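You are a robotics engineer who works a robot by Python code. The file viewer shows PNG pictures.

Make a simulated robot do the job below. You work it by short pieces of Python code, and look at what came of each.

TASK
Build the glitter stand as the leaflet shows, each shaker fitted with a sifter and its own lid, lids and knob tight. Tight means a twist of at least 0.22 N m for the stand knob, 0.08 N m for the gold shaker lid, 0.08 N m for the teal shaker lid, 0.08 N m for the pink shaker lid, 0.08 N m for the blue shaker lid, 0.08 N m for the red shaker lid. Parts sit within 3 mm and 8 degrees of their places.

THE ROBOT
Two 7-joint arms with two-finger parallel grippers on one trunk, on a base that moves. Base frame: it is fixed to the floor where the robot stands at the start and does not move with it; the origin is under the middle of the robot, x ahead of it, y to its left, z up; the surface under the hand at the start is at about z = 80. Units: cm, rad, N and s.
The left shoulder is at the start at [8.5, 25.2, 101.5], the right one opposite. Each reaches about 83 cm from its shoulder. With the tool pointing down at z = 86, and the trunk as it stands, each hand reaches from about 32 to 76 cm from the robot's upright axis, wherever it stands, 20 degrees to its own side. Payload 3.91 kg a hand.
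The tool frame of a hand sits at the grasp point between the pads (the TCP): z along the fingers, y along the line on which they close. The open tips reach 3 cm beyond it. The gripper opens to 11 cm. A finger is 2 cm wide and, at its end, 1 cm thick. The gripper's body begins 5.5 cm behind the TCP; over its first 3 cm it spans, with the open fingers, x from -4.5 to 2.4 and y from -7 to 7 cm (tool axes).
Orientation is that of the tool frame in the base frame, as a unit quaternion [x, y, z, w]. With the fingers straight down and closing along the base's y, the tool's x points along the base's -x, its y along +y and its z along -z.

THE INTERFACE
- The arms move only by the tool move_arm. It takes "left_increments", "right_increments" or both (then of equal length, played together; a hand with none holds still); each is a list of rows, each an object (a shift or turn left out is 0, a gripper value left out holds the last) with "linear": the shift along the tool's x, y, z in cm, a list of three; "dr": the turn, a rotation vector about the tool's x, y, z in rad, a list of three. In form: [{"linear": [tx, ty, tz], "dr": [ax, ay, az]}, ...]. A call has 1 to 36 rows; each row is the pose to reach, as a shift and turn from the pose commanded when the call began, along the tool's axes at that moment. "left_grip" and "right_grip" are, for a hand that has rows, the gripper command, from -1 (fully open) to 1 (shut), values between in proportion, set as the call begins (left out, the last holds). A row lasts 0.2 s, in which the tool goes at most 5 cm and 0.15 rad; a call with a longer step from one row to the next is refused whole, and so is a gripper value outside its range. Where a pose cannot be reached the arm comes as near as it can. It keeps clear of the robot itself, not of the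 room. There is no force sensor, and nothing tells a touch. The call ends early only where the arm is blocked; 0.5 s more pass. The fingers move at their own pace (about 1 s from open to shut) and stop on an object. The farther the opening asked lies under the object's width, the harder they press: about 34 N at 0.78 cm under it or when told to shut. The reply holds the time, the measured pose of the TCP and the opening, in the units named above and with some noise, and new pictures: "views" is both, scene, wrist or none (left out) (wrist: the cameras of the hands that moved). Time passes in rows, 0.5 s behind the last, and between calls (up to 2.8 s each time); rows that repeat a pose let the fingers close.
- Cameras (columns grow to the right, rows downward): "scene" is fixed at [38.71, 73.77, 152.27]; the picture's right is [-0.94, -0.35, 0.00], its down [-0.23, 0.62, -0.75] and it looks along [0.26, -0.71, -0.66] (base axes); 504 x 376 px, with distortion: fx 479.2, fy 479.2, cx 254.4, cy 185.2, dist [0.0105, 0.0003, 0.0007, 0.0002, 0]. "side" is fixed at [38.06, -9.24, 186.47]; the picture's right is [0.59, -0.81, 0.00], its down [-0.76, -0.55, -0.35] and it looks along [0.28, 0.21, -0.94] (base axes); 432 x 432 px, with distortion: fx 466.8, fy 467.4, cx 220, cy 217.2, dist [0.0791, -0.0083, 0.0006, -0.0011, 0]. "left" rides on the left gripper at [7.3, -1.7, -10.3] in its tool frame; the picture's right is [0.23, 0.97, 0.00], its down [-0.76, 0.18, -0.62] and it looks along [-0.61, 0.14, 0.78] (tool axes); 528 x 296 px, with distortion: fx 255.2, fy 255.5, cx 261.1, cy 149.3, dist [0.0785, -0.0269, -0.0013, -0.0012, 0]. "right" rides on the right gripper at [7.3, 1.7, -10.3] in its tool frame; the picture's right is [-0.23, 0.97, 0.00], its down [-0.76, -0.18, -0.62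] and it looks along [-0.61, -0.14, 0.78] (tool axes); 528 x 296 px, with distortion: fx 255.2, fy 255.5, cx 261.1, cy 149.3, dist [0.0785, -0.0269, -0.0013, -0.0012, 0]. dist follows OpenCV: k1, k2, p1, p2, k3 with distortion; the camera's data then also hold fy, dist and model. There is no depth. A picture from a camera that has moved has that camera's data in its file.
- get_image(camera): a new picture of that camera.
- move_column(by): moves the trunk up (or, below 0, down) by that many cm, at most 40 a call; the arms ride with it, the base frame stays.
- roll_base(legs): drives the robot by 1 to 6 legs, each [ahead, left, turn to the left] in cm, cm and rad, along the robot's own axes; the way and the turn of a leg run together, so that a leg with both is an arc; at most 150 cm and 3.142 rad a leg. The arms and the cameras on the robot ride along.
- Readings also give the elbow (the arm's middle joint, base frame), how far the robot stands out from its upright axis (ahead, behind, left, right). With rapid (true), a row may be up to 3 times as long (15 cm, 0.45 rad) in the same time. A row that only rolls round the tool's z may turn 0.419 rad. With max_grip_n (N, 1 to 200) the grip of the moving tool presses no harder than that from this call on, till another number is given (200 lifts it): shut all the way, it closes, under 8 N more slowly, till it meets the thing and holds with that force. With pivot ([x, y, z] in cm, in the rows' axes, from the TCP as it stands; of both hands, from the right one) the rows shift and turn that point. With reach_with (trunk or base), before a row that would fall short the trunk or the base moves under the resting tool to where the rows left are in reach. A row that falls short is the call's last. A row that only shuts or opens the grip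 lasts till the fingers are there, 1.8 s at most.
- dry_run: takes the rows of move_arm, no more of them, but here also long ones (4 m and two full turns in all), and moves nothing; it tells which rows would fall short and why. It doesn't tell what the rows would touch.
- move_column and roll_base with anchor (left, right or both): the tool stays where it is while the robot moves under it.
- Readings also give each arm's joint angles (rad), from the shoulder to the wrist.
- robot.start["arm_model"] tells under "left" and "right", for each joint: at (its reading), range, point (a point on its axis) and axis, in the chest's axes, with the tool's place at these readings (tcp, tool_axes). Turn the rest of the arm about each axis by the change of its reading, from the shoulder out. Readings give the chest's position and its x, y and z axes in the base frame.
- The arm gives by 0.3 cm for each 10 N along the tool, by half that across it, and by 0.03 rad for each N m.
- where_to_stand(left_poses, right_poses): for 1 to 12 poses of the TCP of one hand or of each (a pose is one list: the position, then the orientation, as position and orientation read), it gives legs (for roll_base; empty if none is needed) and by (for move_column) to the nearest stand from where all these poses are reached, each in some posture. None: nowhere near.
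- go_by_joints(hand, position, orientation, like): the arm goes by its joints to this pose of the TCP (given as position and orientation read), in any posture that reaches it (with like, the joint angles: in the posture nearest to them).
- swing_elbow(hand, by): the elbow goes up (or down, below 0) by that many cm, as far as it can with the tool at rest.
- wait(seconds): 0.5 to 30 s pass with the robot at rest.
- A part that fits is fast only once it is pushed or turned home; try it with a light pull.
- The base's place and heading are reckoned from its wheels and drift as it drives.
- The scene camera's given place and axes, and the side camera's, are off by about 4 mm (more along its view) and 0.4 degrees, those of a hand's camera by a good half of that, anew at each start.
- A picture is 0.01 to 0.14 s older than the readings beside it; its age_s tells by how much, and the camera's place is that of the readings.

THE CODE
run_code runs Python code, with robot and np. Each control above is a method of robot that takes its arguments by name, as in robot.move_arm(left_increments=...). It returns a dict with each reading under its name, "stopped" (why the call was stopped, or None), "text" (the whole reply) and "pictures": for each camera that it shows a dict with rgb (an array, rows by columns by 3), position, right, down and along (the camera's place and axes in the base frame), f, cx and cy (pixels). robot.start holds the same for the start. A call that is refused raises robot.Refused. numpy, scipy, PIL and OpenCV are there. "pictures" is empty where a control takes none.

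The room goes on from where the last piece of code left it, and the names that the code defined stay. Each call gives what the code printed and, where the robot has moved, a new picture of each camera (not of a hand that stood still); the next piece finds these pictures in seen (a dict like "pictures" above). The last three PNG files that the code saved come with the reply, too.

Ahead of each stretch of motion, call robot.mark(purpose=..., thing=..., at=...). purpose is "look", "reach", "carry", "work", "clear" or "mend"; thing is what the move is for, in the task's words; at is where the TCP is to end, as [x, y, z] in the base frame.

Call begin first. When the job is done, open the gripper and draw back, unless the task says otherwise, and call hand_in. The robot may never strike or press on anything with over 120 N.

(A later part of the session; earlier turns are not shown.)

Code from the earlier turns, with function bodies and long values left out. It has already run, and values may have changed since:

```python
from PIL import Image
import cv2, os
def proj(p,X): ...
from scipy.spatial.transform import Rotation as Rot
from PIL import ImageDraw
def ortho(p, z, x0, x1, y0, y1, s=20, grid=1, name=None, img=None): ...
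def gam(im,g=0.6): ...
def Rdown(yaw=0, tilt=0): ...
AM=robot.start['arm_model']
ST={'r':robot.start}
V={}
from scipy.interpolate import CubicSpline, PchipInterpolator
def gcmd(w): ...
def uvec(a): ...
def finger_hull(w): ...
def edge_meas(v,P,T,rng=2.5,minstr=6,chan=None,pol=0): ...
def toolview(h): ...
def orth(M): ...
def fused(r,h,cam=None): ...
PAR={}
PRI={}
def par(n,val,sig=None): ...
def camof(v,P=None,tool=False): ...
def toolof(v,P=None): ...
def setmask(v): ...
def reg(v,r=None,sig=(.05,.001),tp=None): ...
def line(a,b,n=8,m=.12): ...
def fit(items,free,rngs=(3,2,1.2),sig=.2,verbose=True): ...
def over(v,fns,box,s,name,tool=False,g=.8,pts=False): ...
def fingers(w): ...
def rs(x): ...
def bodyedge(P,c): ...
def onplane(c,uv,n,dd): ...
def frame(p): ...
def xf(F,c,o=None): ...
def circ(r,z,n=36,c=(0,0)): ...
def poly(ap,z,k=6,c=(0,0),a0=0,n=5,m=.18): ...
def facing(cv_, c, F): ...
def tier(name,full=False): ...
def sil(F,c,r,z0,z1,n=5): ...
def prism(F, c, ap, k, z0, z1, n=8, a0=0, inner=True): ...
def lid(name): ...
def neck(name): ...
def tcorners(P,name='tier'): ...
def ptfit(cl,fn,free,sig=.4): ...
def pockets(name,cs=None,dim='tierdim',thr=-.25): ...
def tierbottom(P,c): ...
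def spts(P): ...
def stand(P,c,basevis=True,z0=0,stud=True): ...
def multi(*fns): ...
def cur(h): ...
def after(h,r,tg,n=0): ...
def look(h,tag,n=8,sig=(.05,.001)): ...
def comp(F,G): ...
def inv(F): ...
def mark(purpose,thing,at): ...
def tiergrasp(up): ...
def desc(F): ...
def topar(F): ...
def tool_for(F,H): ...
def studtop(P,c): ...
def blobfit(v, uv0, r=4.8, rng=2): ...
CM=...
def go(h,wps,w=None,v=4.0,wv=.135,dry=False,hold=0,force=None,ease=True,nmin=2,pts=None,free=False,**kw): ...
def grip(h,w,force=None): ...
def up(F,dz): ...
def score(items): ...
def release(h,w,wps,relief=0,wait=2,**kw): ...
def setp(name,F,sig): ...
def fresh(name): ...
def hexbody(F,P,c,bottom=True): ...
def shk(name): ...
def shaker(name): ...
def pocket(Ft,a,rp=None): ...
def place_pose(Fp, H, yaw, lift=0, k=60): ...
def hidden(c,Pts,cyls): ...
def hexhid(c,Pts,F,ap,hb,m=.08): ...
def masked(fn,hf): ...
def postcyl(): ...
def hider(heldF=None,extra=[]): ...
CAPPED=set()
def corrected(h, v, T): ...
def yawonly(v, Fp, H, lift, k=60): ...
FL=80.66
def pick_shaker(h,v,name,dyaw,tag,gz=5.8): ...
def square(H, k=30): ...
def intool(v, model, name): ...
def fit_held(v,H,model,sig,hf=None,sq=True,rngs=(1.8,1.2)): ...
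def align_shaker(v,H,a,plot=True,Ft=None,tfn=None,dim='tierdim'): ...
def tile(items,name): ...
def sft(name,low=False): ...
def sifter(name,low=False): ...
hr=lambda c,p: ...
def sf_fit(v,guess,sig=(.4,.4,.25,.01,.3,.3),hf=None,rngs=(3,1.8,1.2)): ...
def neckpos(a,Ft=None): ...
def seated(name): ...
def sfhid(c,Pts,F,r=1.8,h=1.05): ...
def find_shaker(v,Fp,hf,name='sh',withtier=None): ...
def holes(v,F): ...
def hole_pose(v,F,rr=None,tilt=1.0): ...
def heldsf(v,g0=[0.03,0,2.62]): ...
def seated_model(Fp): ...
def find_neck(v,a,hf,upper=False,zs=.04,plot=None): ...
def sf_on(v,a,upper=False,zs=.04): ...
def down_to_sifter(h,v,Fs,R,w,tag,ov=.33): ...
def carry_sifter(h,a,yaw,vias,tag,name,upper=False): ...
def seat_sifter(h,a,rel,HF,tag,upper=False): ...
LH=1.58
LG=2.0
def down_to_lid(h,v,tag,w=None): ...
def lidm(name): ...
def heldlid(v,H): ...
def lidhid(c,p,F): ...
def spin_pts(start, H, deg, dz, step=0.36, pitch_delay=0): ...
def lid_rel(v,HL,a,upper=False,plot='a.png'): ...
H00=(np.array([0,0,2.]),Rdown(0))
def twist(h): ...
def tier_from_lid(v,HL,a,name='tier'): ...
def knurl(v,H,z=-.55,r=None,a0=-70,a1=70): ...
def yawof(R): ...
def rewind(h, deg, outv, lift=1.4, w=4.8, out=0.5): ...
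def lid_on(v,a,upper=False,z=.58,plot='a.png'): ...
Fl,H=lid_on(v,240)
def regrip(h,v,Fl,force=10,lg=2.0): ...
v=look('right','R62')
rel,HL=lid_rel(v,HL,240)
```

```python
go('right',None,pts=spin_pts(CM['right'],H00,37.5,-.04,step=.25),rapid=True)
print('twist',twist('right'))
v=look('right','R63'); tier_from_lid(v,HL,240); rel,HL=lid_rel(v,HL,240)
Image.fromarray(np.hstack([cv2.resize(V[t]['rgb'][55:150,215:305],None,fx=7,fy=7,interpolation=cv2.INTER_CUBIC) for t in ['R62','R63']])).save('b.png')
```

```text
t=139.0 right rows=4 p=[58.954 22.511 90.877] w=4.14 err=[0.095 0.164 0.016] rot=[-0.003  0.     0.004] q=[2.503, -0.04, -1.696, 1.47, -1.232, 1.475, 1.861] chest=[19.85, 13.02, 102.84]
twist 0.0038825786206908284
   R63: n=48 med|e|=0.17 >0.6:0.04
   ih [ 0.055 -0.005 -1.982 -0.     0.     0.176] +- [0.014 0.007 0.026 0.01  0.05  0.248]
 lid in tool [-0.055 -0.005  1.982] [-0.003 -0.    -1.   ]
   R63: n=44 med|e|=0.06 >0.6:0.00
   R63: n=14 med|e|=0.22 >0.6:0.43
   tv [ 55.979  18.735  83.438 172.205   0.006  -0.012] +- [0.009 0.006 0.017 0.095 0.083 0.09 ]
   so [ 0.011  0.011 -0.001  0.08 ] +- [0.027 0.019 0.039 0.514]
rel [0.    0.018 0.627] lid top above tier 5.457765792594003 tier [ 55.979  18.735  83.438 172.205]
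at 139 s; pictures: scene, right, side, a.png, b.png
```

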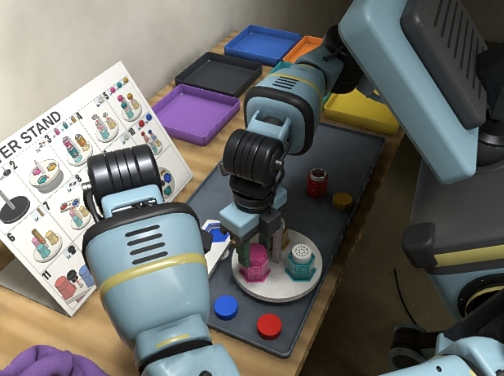

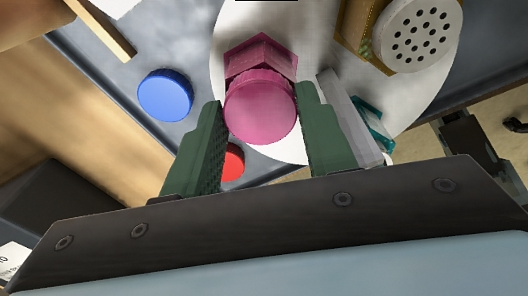

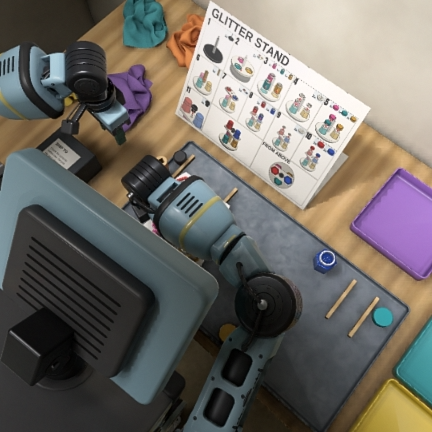

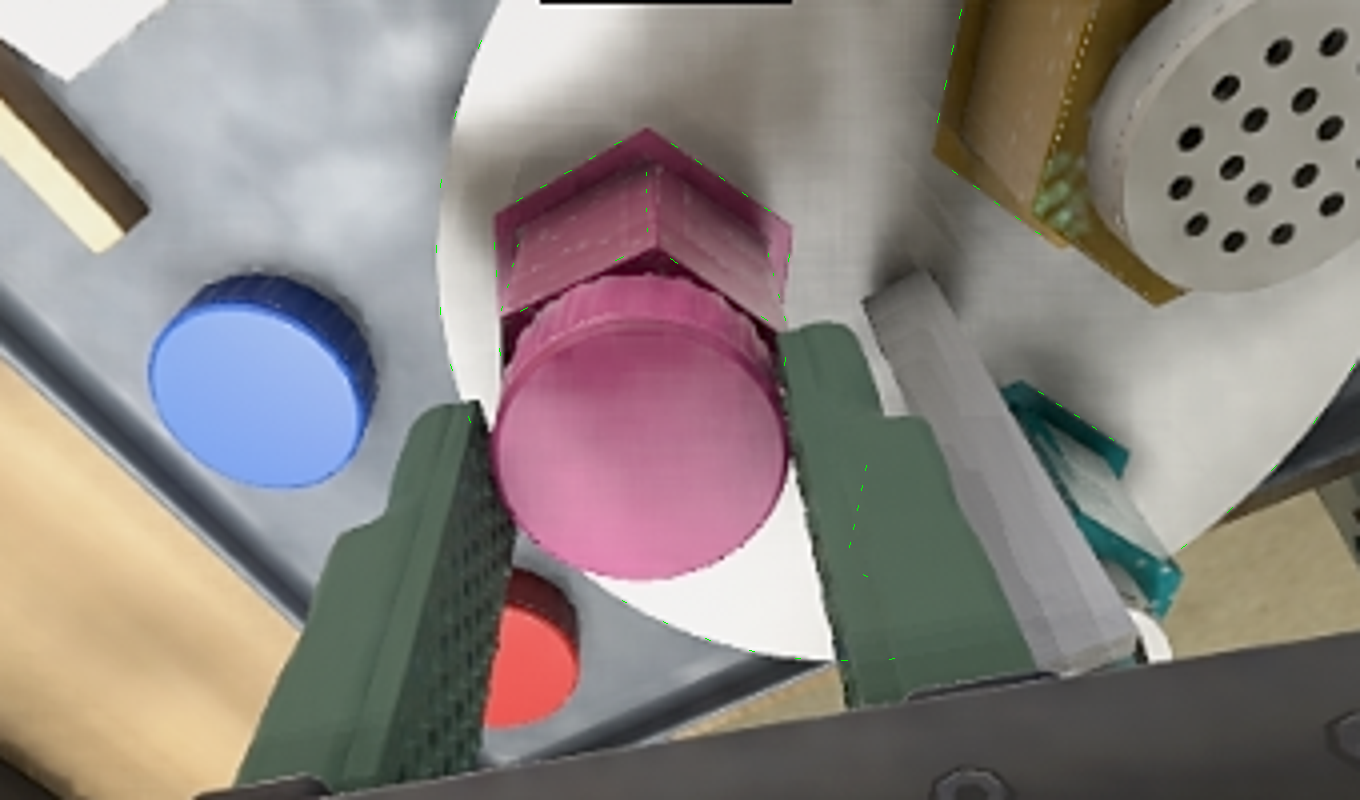

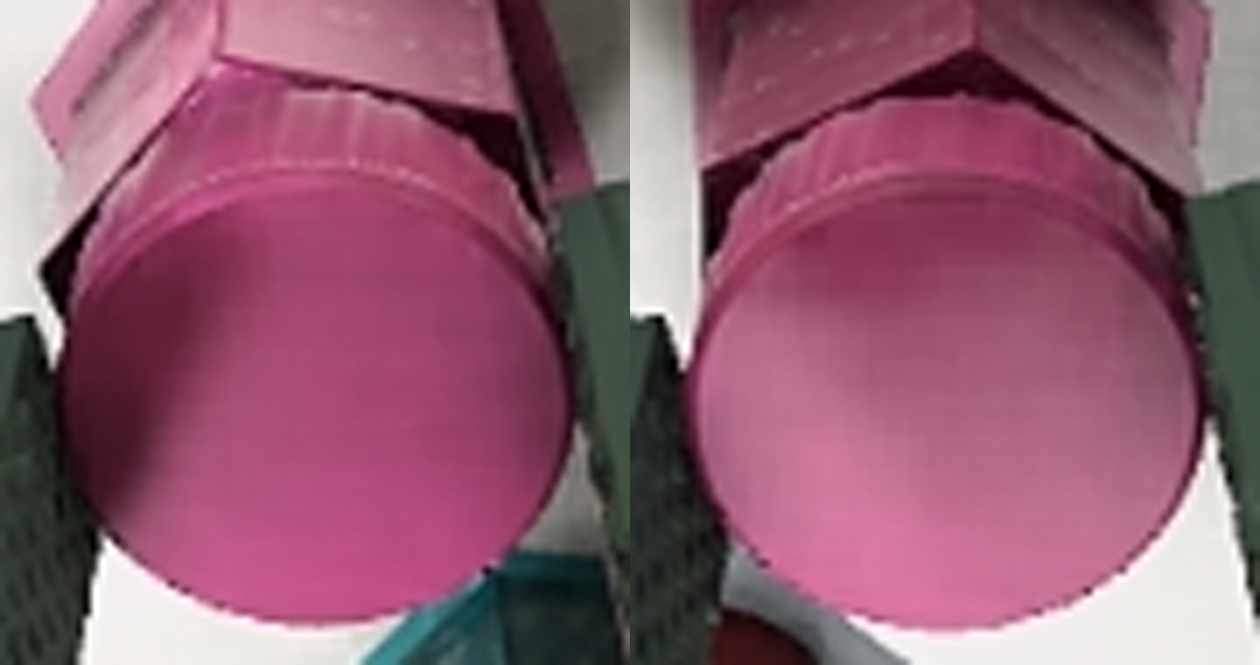

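```python
go('right',None,pts=spin_pts(CM['right'],H00,8,0,step=.1),rapid=True)
print('twist',twist('right'))
v=look('right','R64'); PAR['tier'][3]=170; tier_from_lid(v,HL,240); rel,HL=lid_rel(v,HL,240)
Image.fromarray(np.hstack([cv2.resize(V[t]['rgb'][55:150,215:305],None,fx=7,fy=7,interpolation=cv2.INTER_CUBIC) for t in ['R63','R64']])).save('b.png')
```

```text
t=139.9 right rows=3 p=[58.952 22.452 90.823] w=4.13 err=[ 0.093  0.105 -0.038] rot=[-0.003  0.001 -0.   ] q=[2.513, -0.042, -1.709, 1.47, -1.222, 1.464, 2.0] chest=[19.85, 13.02, 102.84]
twist -0.0003293175870812686
   R64: n=48 med|e|=0.20 >0.6:0.04
   ih [ 0.041 -0.011 -1.982 -0.    -0.     0.186] +- [0.015 0.008 0.027 0.01  0.05  0.246]
 lid in tool [-0.041 -0.011  1.982] [-0.003  0.    -1.   ]
   R64: n=32 med|e|=0.38 >0.6:0.19
   R64: n=17 med|e|=0.11 >0.6:0.00
   tv [ 55.85   18.823  83.391 169.696   0.002  -0.022] +- [0.016 0.011 0.026 0.152 0.092 0.095]
   so [ 0.025  0.024  0.003 -0.119] +- [0.021 0.02  0.037 0.442]
rel [0.001 0.016 0.616] lid top above tier 5.450600133288447 tier [ 55.85   18.823  83.391 169.696]
at 140 s; pictures: scene, right, side, a.png, b.png
```

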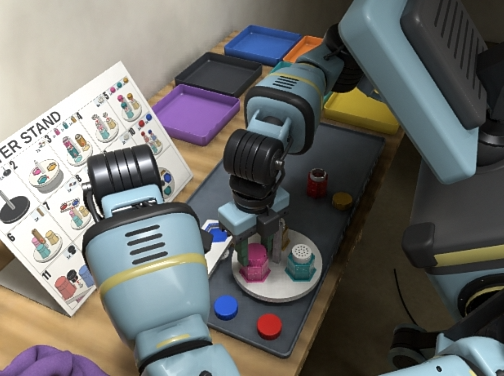

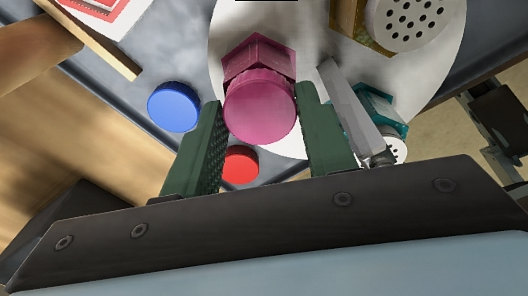

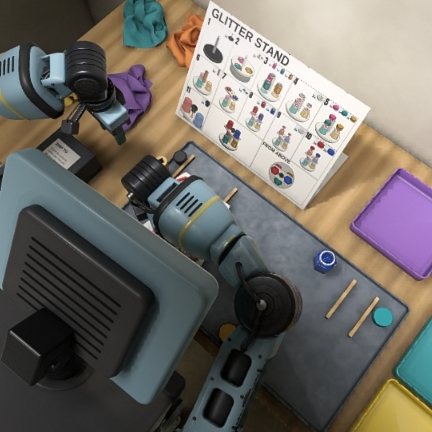

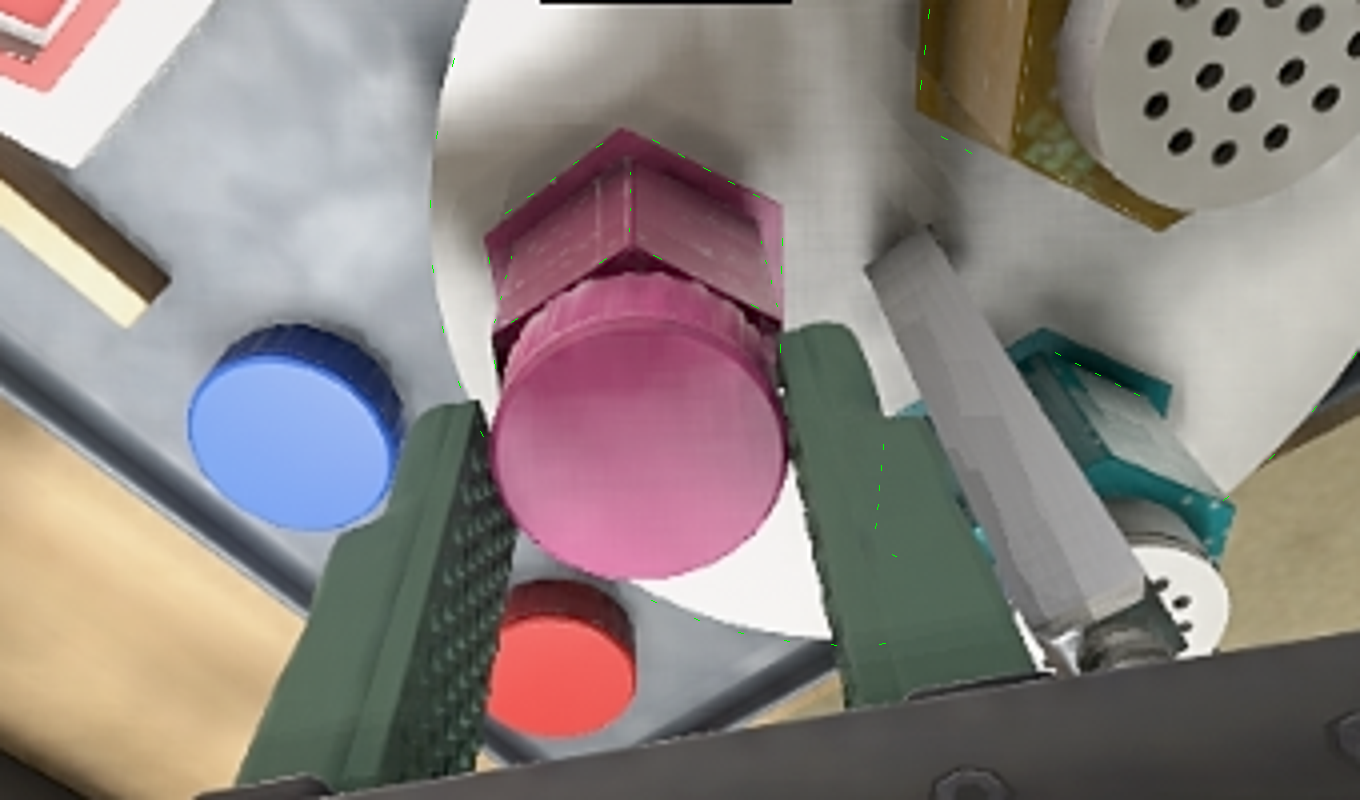

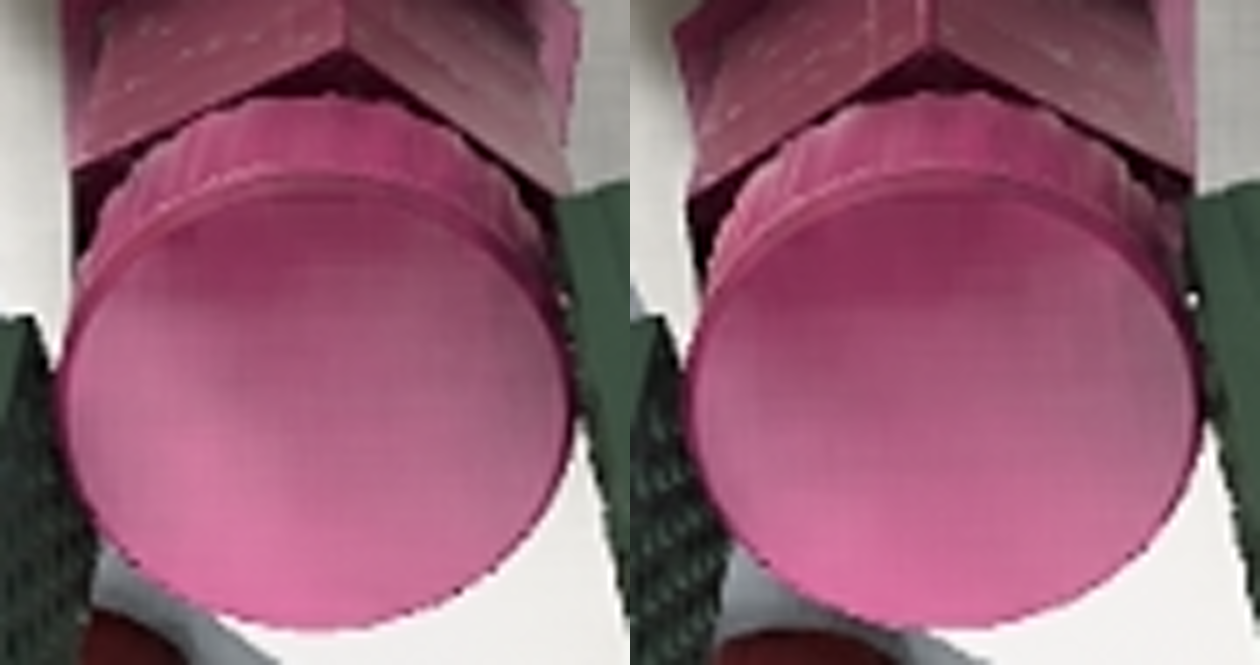

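```python
PAR['tier'][3]=172.3; tier_from_lid(v,HL,240); rel,HL=lid_rel(v,HL,240)
import matplotlib; matplotlib.use('Agg'); import matplotlib.pyplot as plt
```

```text
R64: n=48 med|e|=0.20 >0.6:0.04
   ih [ 0.038 -0.011 -1.977  0.    -0.     0.193] +- [0.015 0.008 0.027 0.01  0.05  0.246]
 lid in tool [-0.038 -0.011  1.977] [-0.003  0.    -1.   ]
   R64: n=41 med|e|=0.08 >0.6:0.02
   R64: n=18 med|e|=0.26 >0.6:0.17
   tv [ 55.978  18.668  83.384 172.087  -0.007  -0.013] +- [0.01  0.007 0.018 0.101 0.086 0.091]
   so [-0.025  0.033 -0.003  0.283] +- [0.02  0.02  0.038 0.471]
rel [-0.019  0.061  0.634] lid top above tier 5.461722148317037 tier [ 55.978  18.668  83.384 172.087]
Traceback (most recent call last):
  File "code89", line 3, in <module>
    import matplotlib; matplotlib.use('Agg'); import matplotlib.pyplot as plt
    ^^^^^^^^^^^^^^^^^
ModuleNotFoundError: No module named 'matplotlib'
at 140 s; pictures: a.png
```

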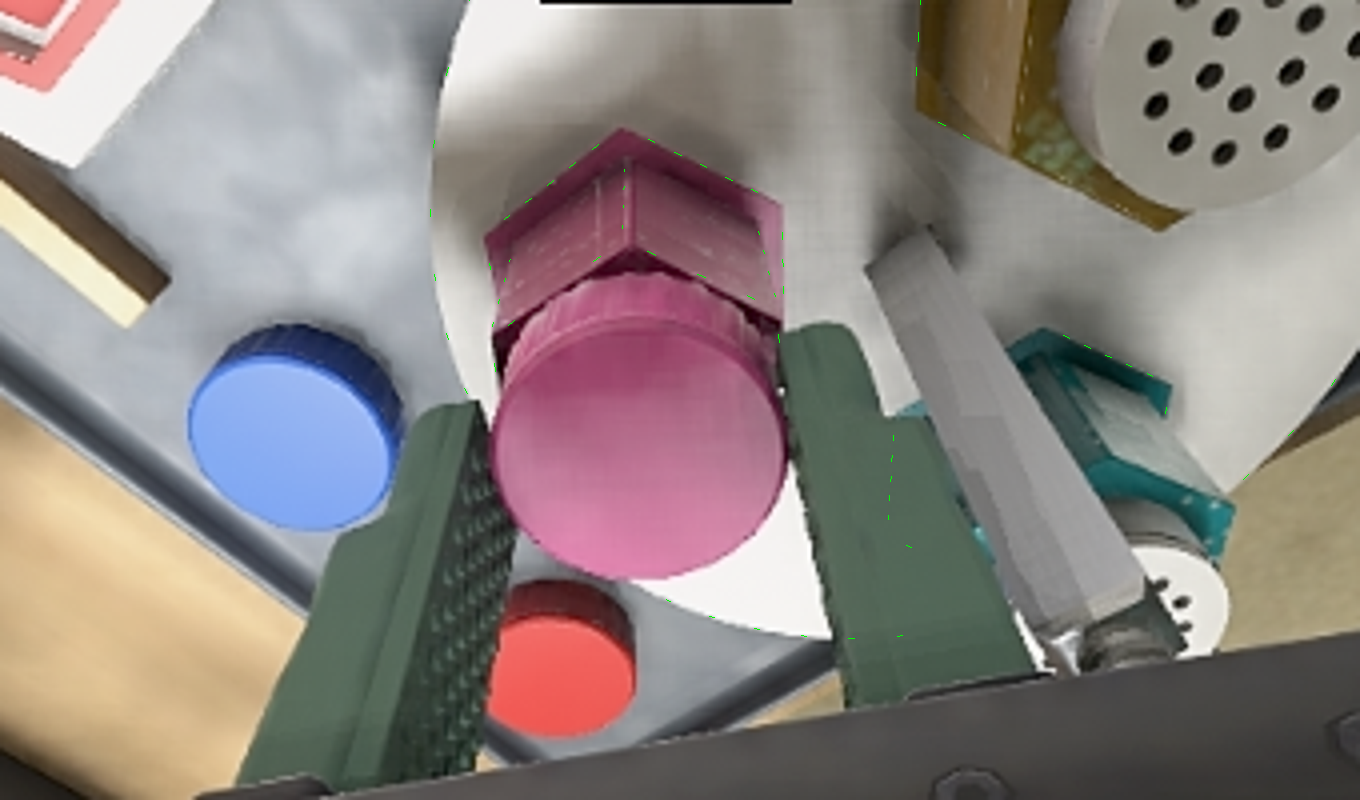

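```python
def skirt(v,H,a0=-35,a1=70,z0=-.1,z1=1.9,r=None):
    c=camof(v,tool=True); r=r or PAR['liddim'][0]
    a=np.radians(np.arange(a0,a1,.1)); zs=np.linspace(z0,z1,110)
    A,Z=np.meshgrid(a,zs)
    X=np.c_[H[0]+r*np.cos(A.ravel()),H[1]+r*np.sin(A.ravel()),H[2]+Z.ravel()]
    uv=proj(c,X).astype(np.float32).reshape(len(zs),len(a),2)
    return cv2.remap(v['f32'],uv[...,0],uv[...,1],cv2.INTER_LANCZOS4)
ims=[]
for t,hx in [('R56',0),('R57',0),('R58',0),('R59',0),('R61',-.045),('R62',-.045),('R63',-.045),('R64',-.045)]:
    s=skirt(V[t],[hx,-.01,1.985]).mean(2); s=np.log(s+5); s=s-cv2.GaussianBlur(s,(0,0),sigmaX=80,sigmaY=20)
    ims.append(np.clip(128+s*600,0,255))
Image.fromarray(np.vstack(ims).astype(np.uint8)).save('b.png')
```

```text
code90:11: RuntimeWarning: invalid value encountered in log
  s=skirt(V[t],[hx,-.01,1.985]).mean(2); s=np.log(s+5); s=s-cv2.GaussianBlur(s,(0,0),sigmaX=80,sigmaY=20)
code90:13: RuntimeWarning: invalid value encountered in cast
  Image.fromarray(np.vstack(ims).astype(np.uint8)).save('b.png')
at 140 s; pictures: b.png
```

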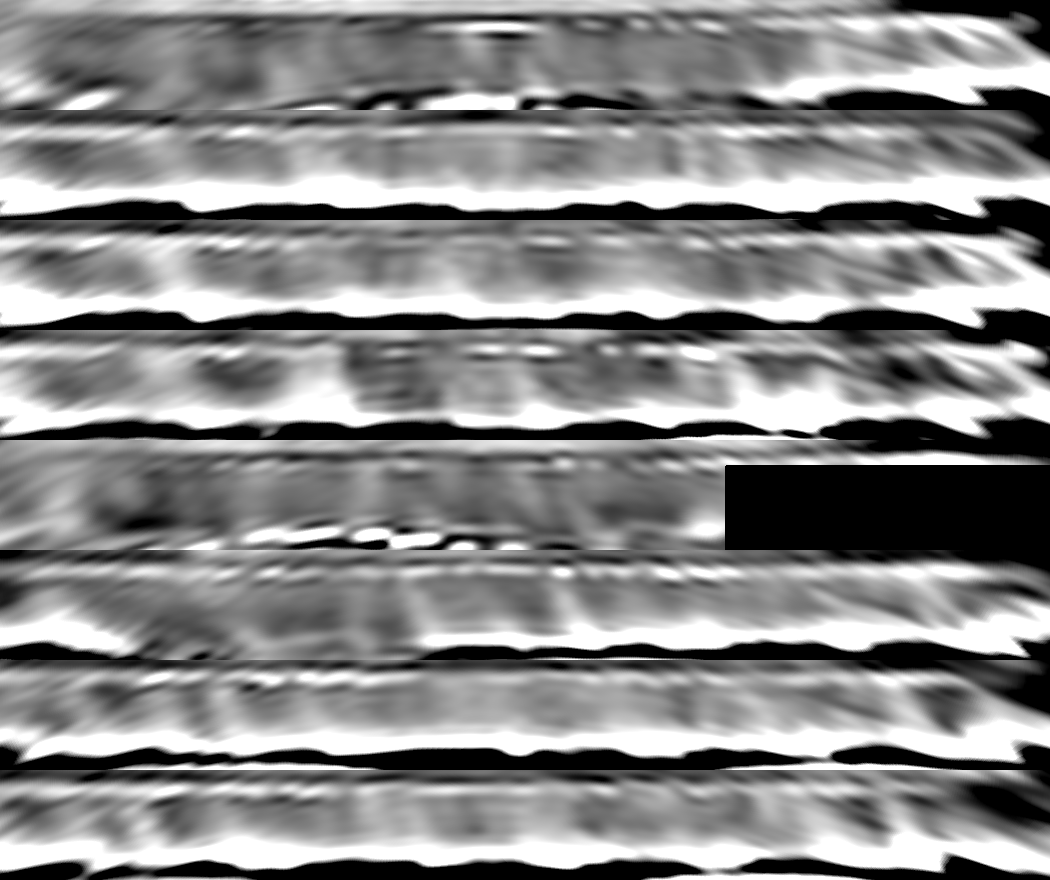

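```python
def scallop(v,H,show=False):
    # phase (deg, mod 15) of the lid's knurls in the tool frame, from its lower edge
    s=np.maximum(skirt(v,H,a0=-30,a1=60,z0=1.25,z1=1.95).mean(2),0); s=np.log(s+8); g=-np.gradient(cv2.GaussianBlur(s,(0,0),sigmaX=3,sigmaY=5),axis=0)
    e=g[15:-15].argmax(0).astype(float); wt=np.clip(g[15:-15].max(0),0,None); wt=np.minimum(wt,np.percentile(wt,60))**2
    a=np.arange(len(e))*.1-30; A=np.c_[np.cos(a*2*np.pi/15),np.sin(a*2*np.pi/15),np.ones_like(a),a/30,(a/30)**2]
    for i in range(4):
        x=np.linalg.lstsq(A*np.sqrt(wt)[:,None],e*np.sqrt(wt),rcond=None)[0]; wt=wt/(1+((e-A@x)/8)**2)
    return round(float(np.degrees(np.arctan2(x[1],x[0]))/24%15),1),round(float(np.hypot(*x[:2])),1)
for t,hx in [('R56',0),('R57',0),('R58',0),('R59',0),('R61',-.045),('R62',-.045),('R63',-.045),('R64',-.045)]: print(t,scallop(V[t],[hx,-.01,1.985]))
st=CM['right']
go('right',None,pts=[st,st]+spin_pts(st,H00,7.5,0,step=.1),w=0,force=20,rapid=True)
print('twist',twist('right'))
v=look('right','R65'); PAR['tier'][3]=172.0; tier_from_lid(v,HL,240); rel,HL=lid_rel(v,HL,240); print(scallop(v,[-.045,-.01,1.985]))
Image.fromarray(np.hstack([cv2.resize(V[t]['rgb'][55:150,215:305],None,fx=7,fy=7,interpolation=cv2.INTER_CUBIC) for t in ['R64','R65']])).save('b.png')
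```

```text
R56 (13.7, 9.2)
R57 (0.7, 4.7)
R58 (0.0, 5.4)
R59 (0.8, 6.0)
R61 (5.3, 8.3)
R62 (5.4, 6.5)
R63 (0.9, 7.7)
R64 (7.7, 7.6)
t=141.1 right rows=5 p=[58.881 22.362 90.789] w=4.06 err=[ 0.022  0.015 -0.072] rot=[-0.003 -0.001  0.012] q=[2.52, -0.044, -1.717, 1.471, -1.213, 1.454, 2.119] chest=[19.84, 13.03, 102.84]
twist 0.012001367128803932
   R65: n=36 med|e|=0.39 >0.6:0.22
   ih [ 0.024 -0.003 -2.092  0.    -0.002 -0.032] +- [0.019 0.01  0.034 0.01  0.05  0.279]
 lid in tool [-0.024 -0.003  2.092] [ 0.001  0.    -1.   ]
   R65: n=37 med|e|=0.08 >0.6:0.00
   R65: n=20 med|e|=0.30 >0.6:0.30
   tv [ 55.94   18.566  83.384 170.649  -0.006  -0.006] +- [0.009 0.007 0.018 0.103 0.088 0.092]
   so [-0.023  0.03  -0.003  0.364] +- [0.017 0.023 0.038 0.456]
rel [-0.132  0.133  0.485] lid top above tier 5.312814505661805 tier [ 55.94   18.566  83.384 170.649]
(0.6, 0.1)
at 141 s; pictures: scene, right, side, a.png, b.png
```

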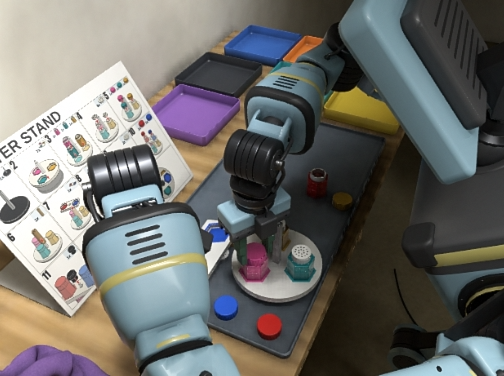

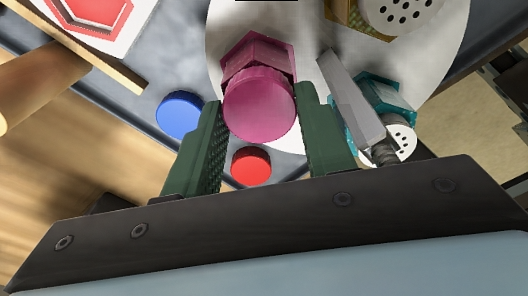

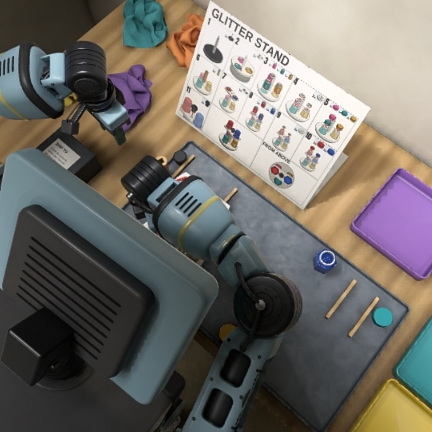

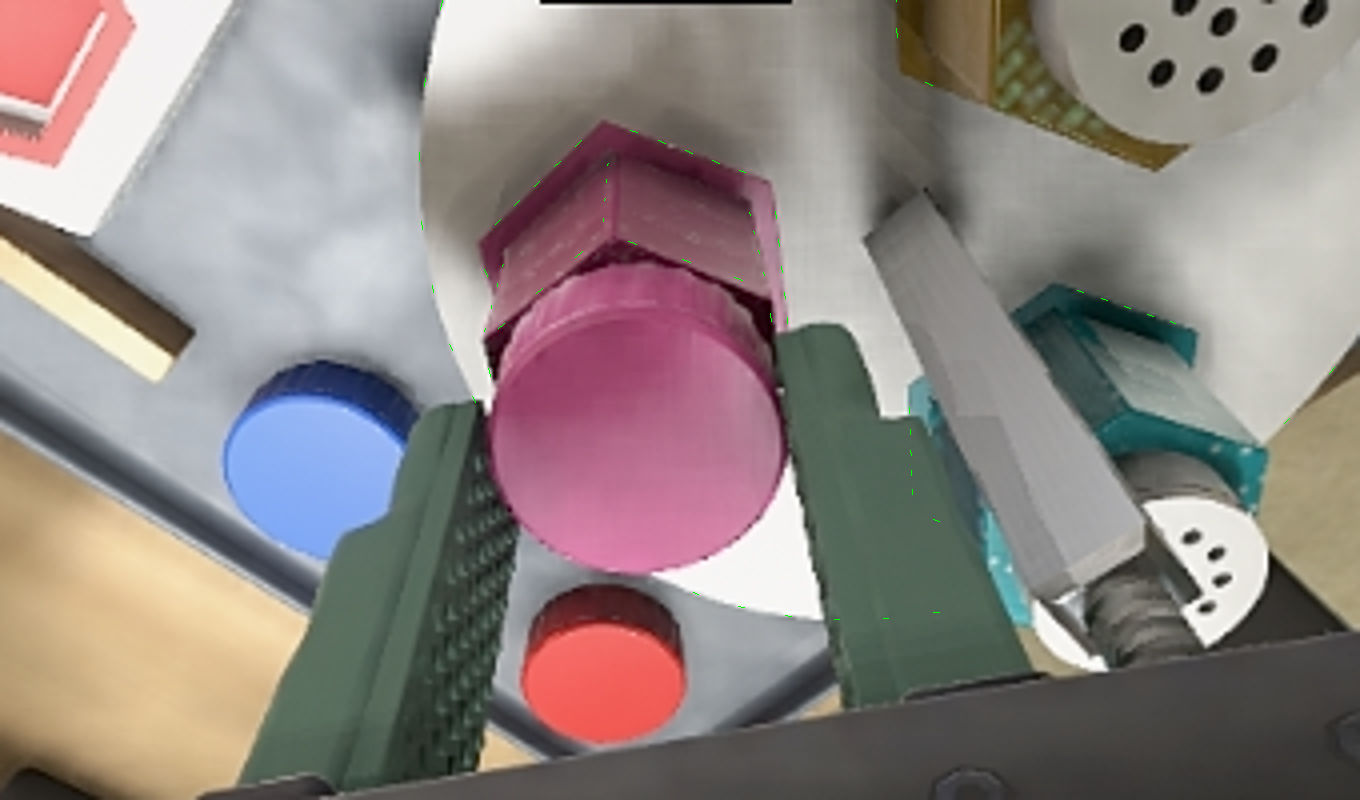

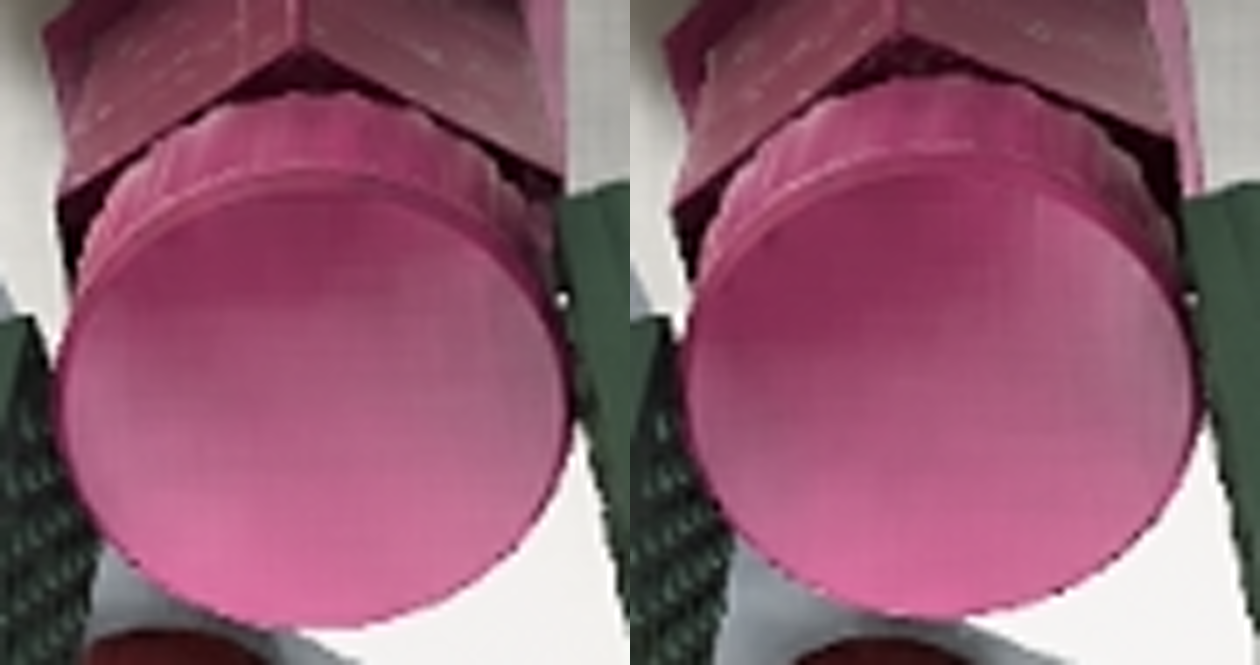

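```python
CAPPED.add('pink'); PAR['tier'][:]=[55.93,18.58,83.35,170.7,0,0]
def ypath(start,y0,wps,v=4.,wv=.36,ease=True):
    # waypoints (p, yaw in deg[, v]); the yaw may wind more than half a turn
    P=[start[0]]+[np.array(w[0],float) for w in wps]; Y=[y0]+[w[1] for w in wps]; cost=[0]
    for i,w in enumerate(wps):
        vv=w[2] if len(w)>2 else v
        cost.append(cost[-1]+max(np.linalg.norm(P[i+1]-P[i])/vv,abs(np.radians(Y[i+1]-Y[i]))/wv,1e-3))
    cost=np.array(cost); T=cost[-1]; A=np.c_[np.array(P),Y]
    f=PchipInterpolator(cost,A,axis=0) if len(P)>2 else (lambda s:A[0]+(A[1]-A[0])*s/T)
    n=max(2,int(np.ceil(T+(1.5 if ease else 0))))
    while True:
        wg=np.ones(n)
        if ease and n>2:
            wg[0]=wg[-1]=.45
            if n>5: wg[0]=wg[-1]=.35; wg[1]=wg[-2]=.8
        X=np.array([A[0]]+[f(s) for s in np.clip(np.cumsum(wg)/wg.sum()*T,0,T)]); D=np.diff(X,axis=0)
        if np.linalg.norm(D[:,:3],axis=1).max()<4.9 and np.abs(np.radians(D[:,3])).max()<.41: break
        n+=1
    return [(x[:3],Rdown(x[3])) for x in X[1:]]
y0=yawof(CM['right'][1])-360; print(y0)
p0=CM['right'][0]; o=uvec(50.7)
GL=np.array([48.44,-3.70,FL+LH+LG])
st=(p0+o*.06,CM['right'][1])
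pts=[st,st]+ypath(st,y0,[(p0+o*.1+[0,0,1.6],y0,1.2),(p0+o*1.3+[0,0,5],y0+5,2.5),(p0+o*.8+[0,0,8.7],y0+35),([54.5,11,99.5],-85),([49.3,-1,94],0),(GL+[0,0,3.6],25,2.5)])
for p,R in pts: print(p,round(yawof(R)))
go('right',None,pts=pts,dry=True)
```

```text
-218.0
[58.897 22.393 90.861] 142
[58.897 22.393 90.861] 142
[58.899 22.395 91.139] 142
[58.915 22.415 92.124] 142
[59.333 22.926 94.084] 144
[59.666 23.334 96.667] 150
[59.431 23.05  99.423] 172
[58.971 22.186 99.559] -167
[58.122 20.134 99.553] -147
[57.018 17.324 99.541] -127
[55.802 14.22  99.525] -107
[54.619 11.285 99.503] -87
[53.365  8.377 99.105] -66
[51.904  5.099 97.959] -43
[50.523  1.986 96.358] -22
[49.514 -0.42  94.603] -5
[49.003 -1.871 92.826] 7
[48.625 -3.002 90.669] 17
[48.459 -3.576 88.729] 23
[48.44 -3.7  87.84] 25
20 rows: right hand would fall short: row 15, 16, 17, 18, 19, 20 (row 15: joint 1, 7 at its end (1 is at the shoulder); short by 1.2 cm and 1.92 rad; another posture of the arm reaches the last pose; with reach_with the robot looks for a place from which the rows are in reach)
at 141 s; pictures: scene, side
```

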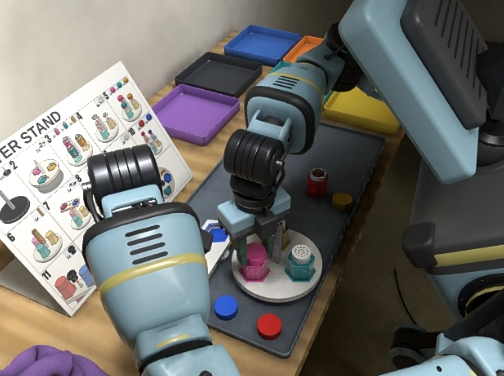

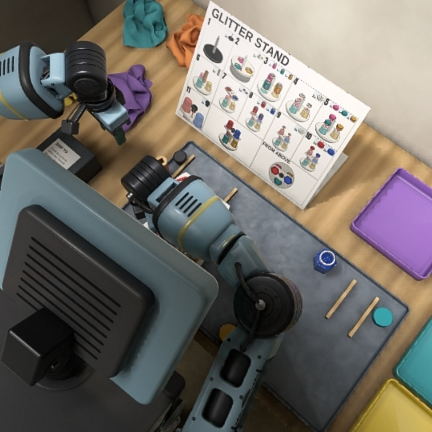

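```python
def rows_to(h,targets,cur):
    p0,R0=cur; prev=np.zeros(3); out=[]
    for p,R in targets:
        rv=Rot.from_matrix(R0.T@R).as_rotvec(); a=np.linalg.norm(rv)
        if a>1e-6:
            rv=min([rv,rv*(1-2*np.pi/a),rv*(1+2*np.pi/a)],key=lambda x:np.linalg.norm(x-prev))
        prev=rv; out.append(dict(linear=[float(a) for a in R0.T@(np.array(p)-p0)],dr=[float(a) for a in rv]))
    return out
print([round(r['dr'][2],2) for r in rows_to('right',pts,CM['right'])])
go('right',None,pts=pts,dry=True)
```

```text
[0.0, 0.0, -0.0, -0.0, -0.03, -0.14, -0.53, -0.89, -1.24, -1.59, -1.93, -2.28, -2.65, -3.05, -3.42, -3.72, -3.94, -4.11, -4.21, -4.24]
20 rows: every row is in reach
at 141 s; pictures: scene, side
```

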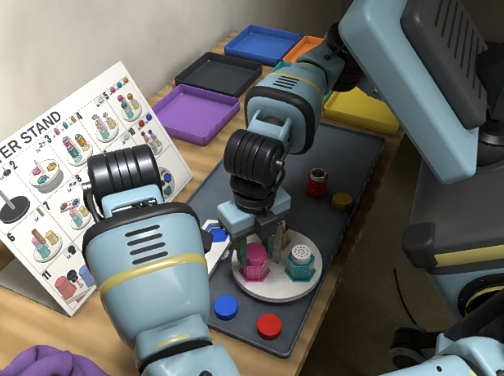

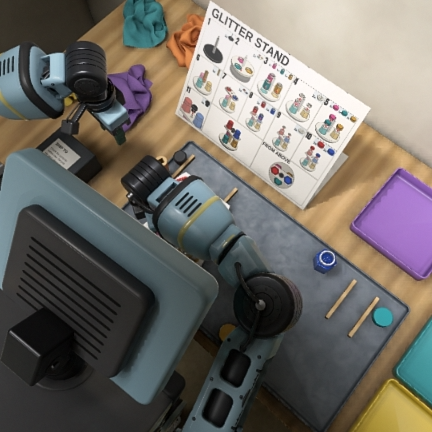

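```python
def cyaw(h):
    # commanded yaw, unwound so that it goes with joint 7
    y=yawof(CM[h][1]); j7=ST['r'][h+'_joint angles'][6]
    ref=(-6.5-np.degrees(j7+1.57)) if h=='right' else (-10-np.degrees(j7-.653))
    return y+360*np.round((ref-y)/360)
def leave(h,outv,w=4.6,top=99.3,thing='lid',dy=20):
    y0=cyaw(h); p0=CM[h][0]; o=np.array([*outv[:2],0]); st=(p0+o*.06,CM[h][1]); T=p0+o*1.0; T[2]=top
    mark('clear',thing,T)
    pts=[st,st]+ypath(st,y0,[(p0+o*.1+[0,0,1.6],y0,1.2),(p0+o*1.2+[0,0,min(5,(top-p0[2])*.6)],y0+dy*.2,2.5),(T,y0+dy,3)],wv=.13)
    return go(h,None,pts=pts,w=w,rapid=True)
leave('right',uvec(50.7),4.55,thing='pink shaker lid')
y0=cyaw('right'); print(y0)
mark('reach','gold shaker lid',GL)
pts=ypath(CM['right'],y0,[([54.5,11,99.3],-85),([49.3,-1,94],0),(GL+[0,0,3.6],25,2.5)])
go('right',None,pts=pts,w=5.4,rapid=True)
v=look('right','R66')
par('lv',[48.44,-3.7,FL+LH,0,0,0],[.4,.4,.1,.01,.05,.05]); fit([(v,lidm('lv'))],['lv'],(6,3,1.8,1.2))
over(v,[lidm('lv')],(100,0,440,200),4,'a.png')
```

```text
t=143.7 right rows=9 p=[59.524 23.219 99.2  ] w=4.54 err=[ 0.032  0.098 -0.1  ] rot=[ 0.001 -0.001  0.004] q=[2.597, -0.079, -1.581, 1.312, -1.155, 1.634, 1.71] chest=[19.85, 13.02, 102.84]
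-198.0
t=146.9 right rows=14 p=[48.557 -3.784 87.672] w=5.36 err=[ 0.117 -0.084 -0.168] rot=[-0.001  0.     0.004] q=[2.128, 0.799, -1.323, 2.409, -1.436, 1.74, -1.967] chest=[19.76, 13.13, 102.89]
   R66: n=53 med|e|=0.12 >0.6:0.09
   lv [48.66  -3.709 82.162  0.     0.001  0.001] +- [0.017 0.01  0.04  0.01  0.05  0.05 ]
at 147 s; pictures: scene, right, side, a.png
```

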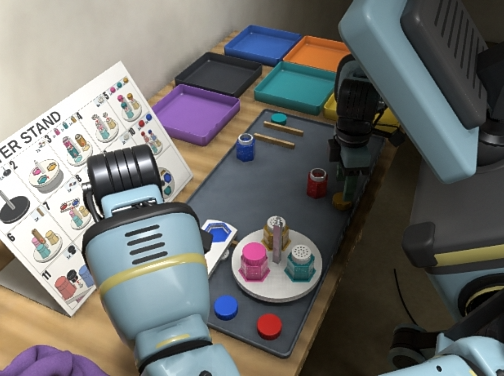

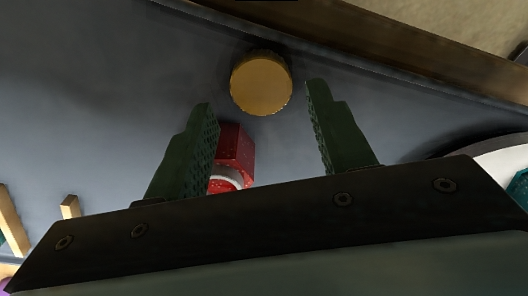

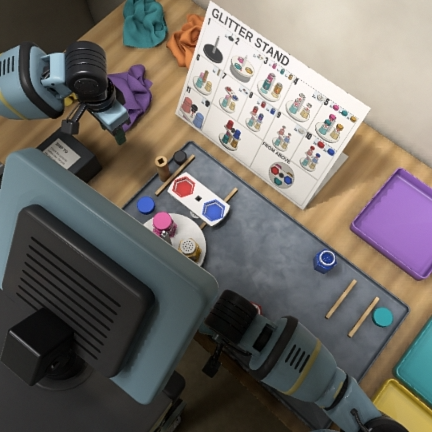

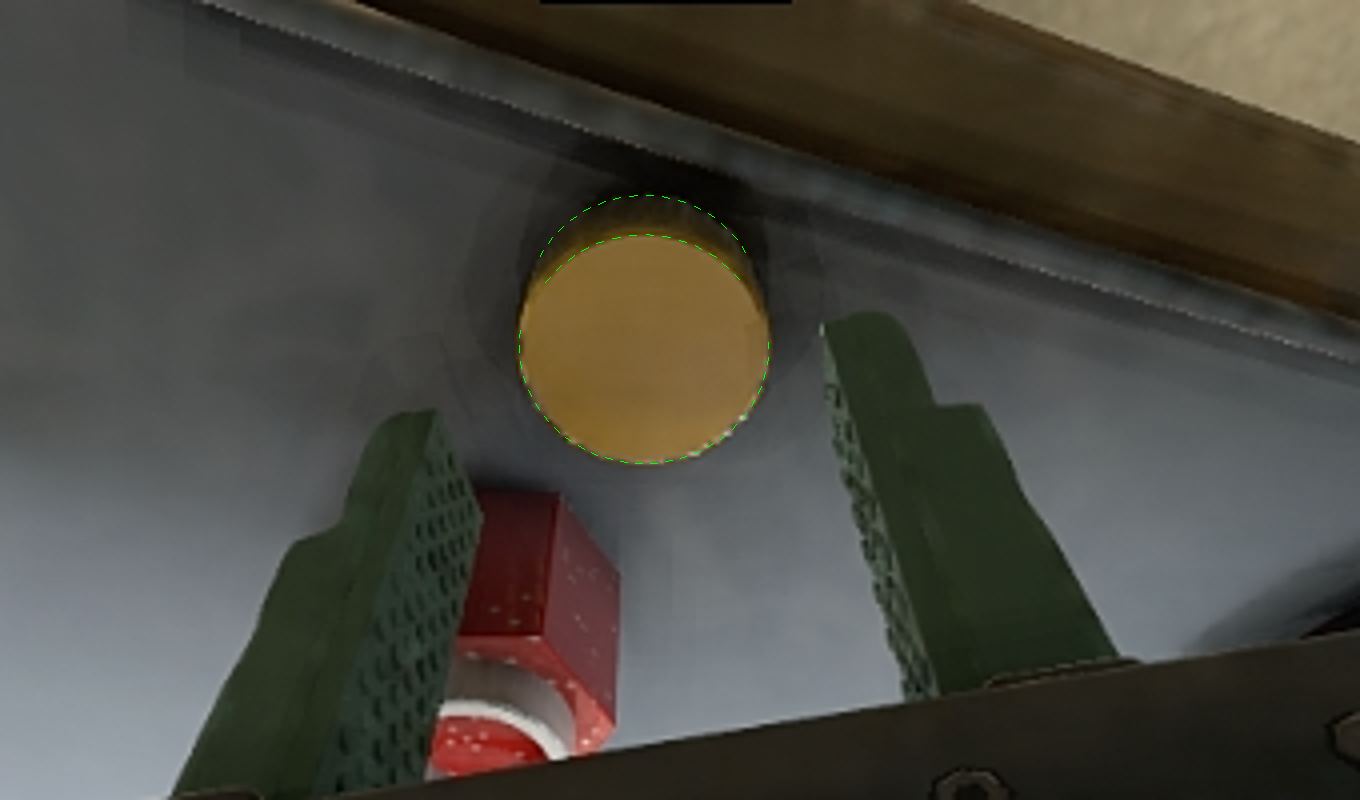

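```python
c=camof(v)
def foot(T,w,thick=1.05):
    o=[]
    for s in(1,-1):
        q=np.array([[-.97,s*w/2,3],[.97,s*w/2,3],[.97,s*(w/2+thick),3],[-.97,s*(w/2+thick),3],[-.97,s*w/2,3]]); o.append(q@T[1].T+T[0])
    return o
def topview(v,z,x0,x1,y0,y1,s,name,polys=[],g=.6):
    c=camof(v); ortho(c,z,x0,x1,y0,y1,s,1,name,img=gam(v['rgb'],g)); im=Image.open(name); dr=ImageDraw.Draw(im)
    for P in polys: dr.line([((y1-p[1])*s,(x1-p[0])*s) for p in P],fill=(255,0,255))
    im.save(name)
T=(PAR['lv'][:3]+[0,0,LG],CM['right'][1])
topview(v,81.3,42,54,-11,4,60,'a.png',foot(T,5.4))
```

```text
at 147 s; pictures: a.png
```

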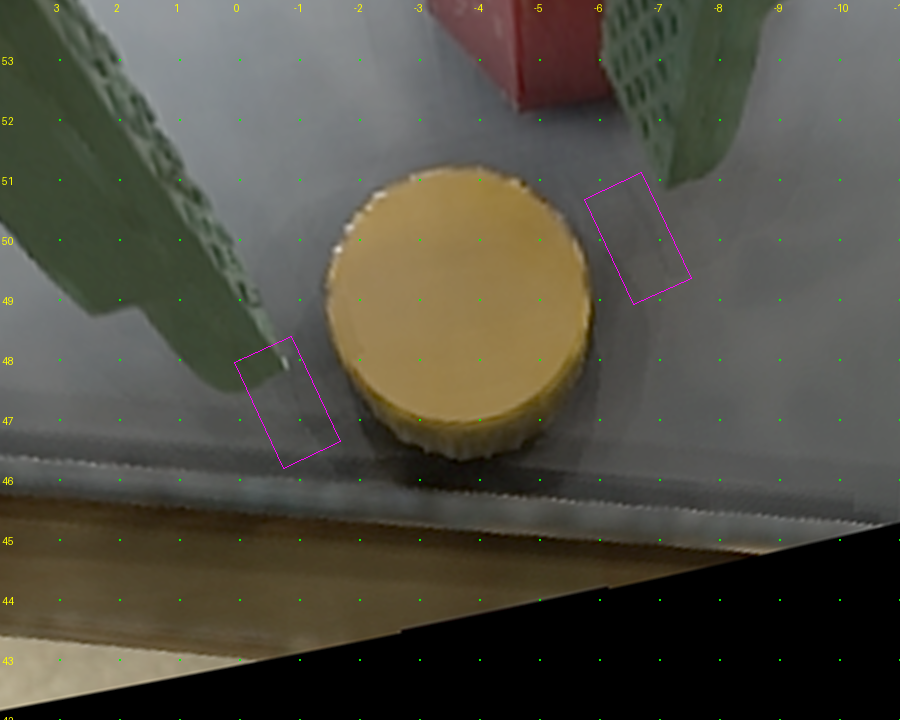

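```python
def take_lid(h,v,tag,yaw=None,w=None):
    T=PAR['lv'][:3]+[0,0,LG]; R=CM[h][1] if yaw is None else Rdown(yaw); G=(CM[h][0]+T-toolof(v)[0],R)
    go(h,[(G[0]+[0,0,1.3],R),G],v=1.1,w=w)
    v=look(h,tag); fresh('lv'); PRI['lv'][1][:3]=[.3,.3,.12]
    fit([(v,lidm('lv'))],['lv'],(3,1.8,1.2)); H=comp(inv(toolof(v)),frame(PAR['lv'])); print(' in tool',H[0]); return v,H
v,H=take_lid('right',v,'R67',12)
assert abs(H[0][0])<.25 and abs(H[0][1])<.4 and 1.75<H[0][2]<2.25
grip('right',0,10); assert 4.0<ST['r']['right_grip_width']<4.25
v=look('right','R68'); HL,_=heldlid(v,H)
N=neckpos(120); print(N)
T=N+[0,0,.3+.45+1.6]-Rdown(68)@HL[0]; print(T)
pts=ypath(CM['right'],cyaw('right'),[(CM['right'][0]+[0,0,3],12,1.5),([49.3,-1,92],25),([54.5,8,93.3],55),(T+[-.2,-.6,.3],67,2.5),(T,68,1)],wv=.13)
for p,R in pts: print(p,round(yawof(R)))
go('right',None,pts=pts,dry=True)
```

```text
t=148.4 right rows=5 p=[48.484 -3.697 84.202] w=5.36 err=[-0.058 -0.072 -0.128] rot=[-0.003  0.001  0.001] q=[2.058, 0.806, -1.4, 2.417, -1.56, 1.691, -1.749] chest=[19.85, 13.08, 103.08]
   R67: n=57 med|e|=0.20 >0.6:0.11
   lv [48.501 -3.741 82.21   0.    -0.001  0.006] +- [0.016 0.007 0.028 0.01  0.05  0.05 ]
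 in tool [-0.01  -0.041  1.992]
t=149.7 right rows=1 p=[48.48  -3.7   84.195] w=4.09 err=[-0.062 -0.076 -0.134] rot=[-0.003  0.001  0.001] q=[2.058, 0.806, -1.4, 2.417, -1.56, 1.691, -1.749] chest=[19.85, 13.08, 103.08]
   R68: n=48 med|e|=0.13 >0.6:0.04
   ih [ 0.027 -0.004 -1.972 -0.    -0.001  0.04 ] +- [0.015 0.008 0.028 0.01  0.05  0.279]
 lid in tool [-0.027 -0.004  1.972] [-0.001  0.    -1.   ]
[57.624 14.096 88.18 ]
[57.611 14.073 92.503]
[48.543 -3.625 84.671] 12
[48.543 -3.625 85.746] 12
[48.545 -3.613 87.509] 12
[48.885 -2.348 90.544] 19
[49.498 -0.491 92.174] 27
[50.527  1.511 92.68 ] 35
[51.899  3.755 93.037] 42
[53.36   6.071 93.243] 50
[54.666  8.299 93.298] 56
[56.014 10.718 93.173] 61
[57.146 12.865 92.924] 66
[57.542 13.832 92.664] 68
[57.611 14.073 92.503] 68
13 rows: every row is in reach
at 150 s; pictures: scene, right, side
```

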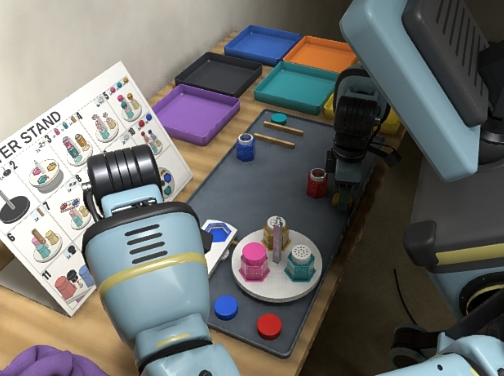

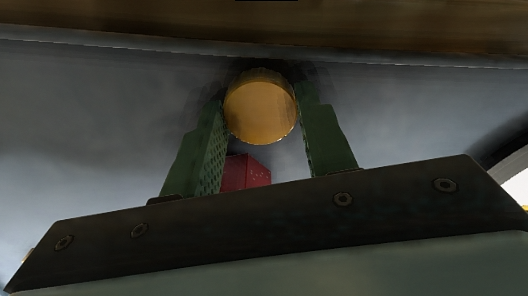

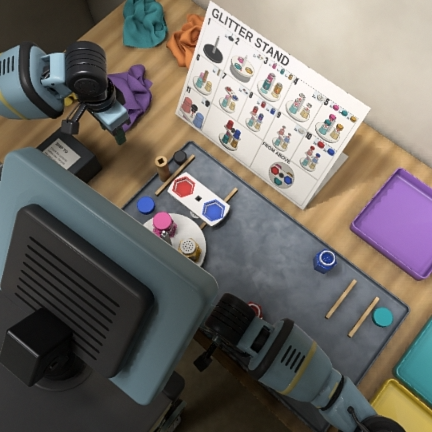

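```python
mark('carry','gold shaker lid',T-[0,0,1.6])
go('right',None,pts=pts)
v=look('right','R69'); rel,HL=lid_rel(v,HL,120)
```

```text
t=152.9 right rows=13 p=[57.662 14.099 92.336] w=4.09 err=[ 0.051  0.026 -0.167] rot=[ 0.    -0.002 -0.002] q=[2.241, 0.202, -1.368, 1.754, -1.468, 1.77, -2.758] chest=[19.78, 13.04, 103.21]
   R69: n=42 med|e|=0.23 >0.6:0.07
   ih [ 0.022 -0.002 -2.004  0.    -0.001  0.132] +- [0.016 0.009 0.028 0.01  0.05  0.267]
 lid in tool [-0.022 -0.002  2.004] [-0.002  0.    -1.   ]
   R69: n=46 med|e|=0.07 >0.6:0.00
   R69: n=26 med|e|=0.21 >0.6:0.27
   tv [ 55.972  18.582  83.409 170.52   -0.019  -0.016] +- [0.007 0.009 0.019 0.099 0.09  0.087]
   so [-0.021 -0.017  0.015 -0.376] +- [0.017 0.018 0.038 0.454]
rel [0.001 0.011 2.076] lid top above tier 6.923567119735139 tier [ 55.972  18.582  83.409 170.52 ]
at 153 s; pictures: scene, right, side, a.png
```

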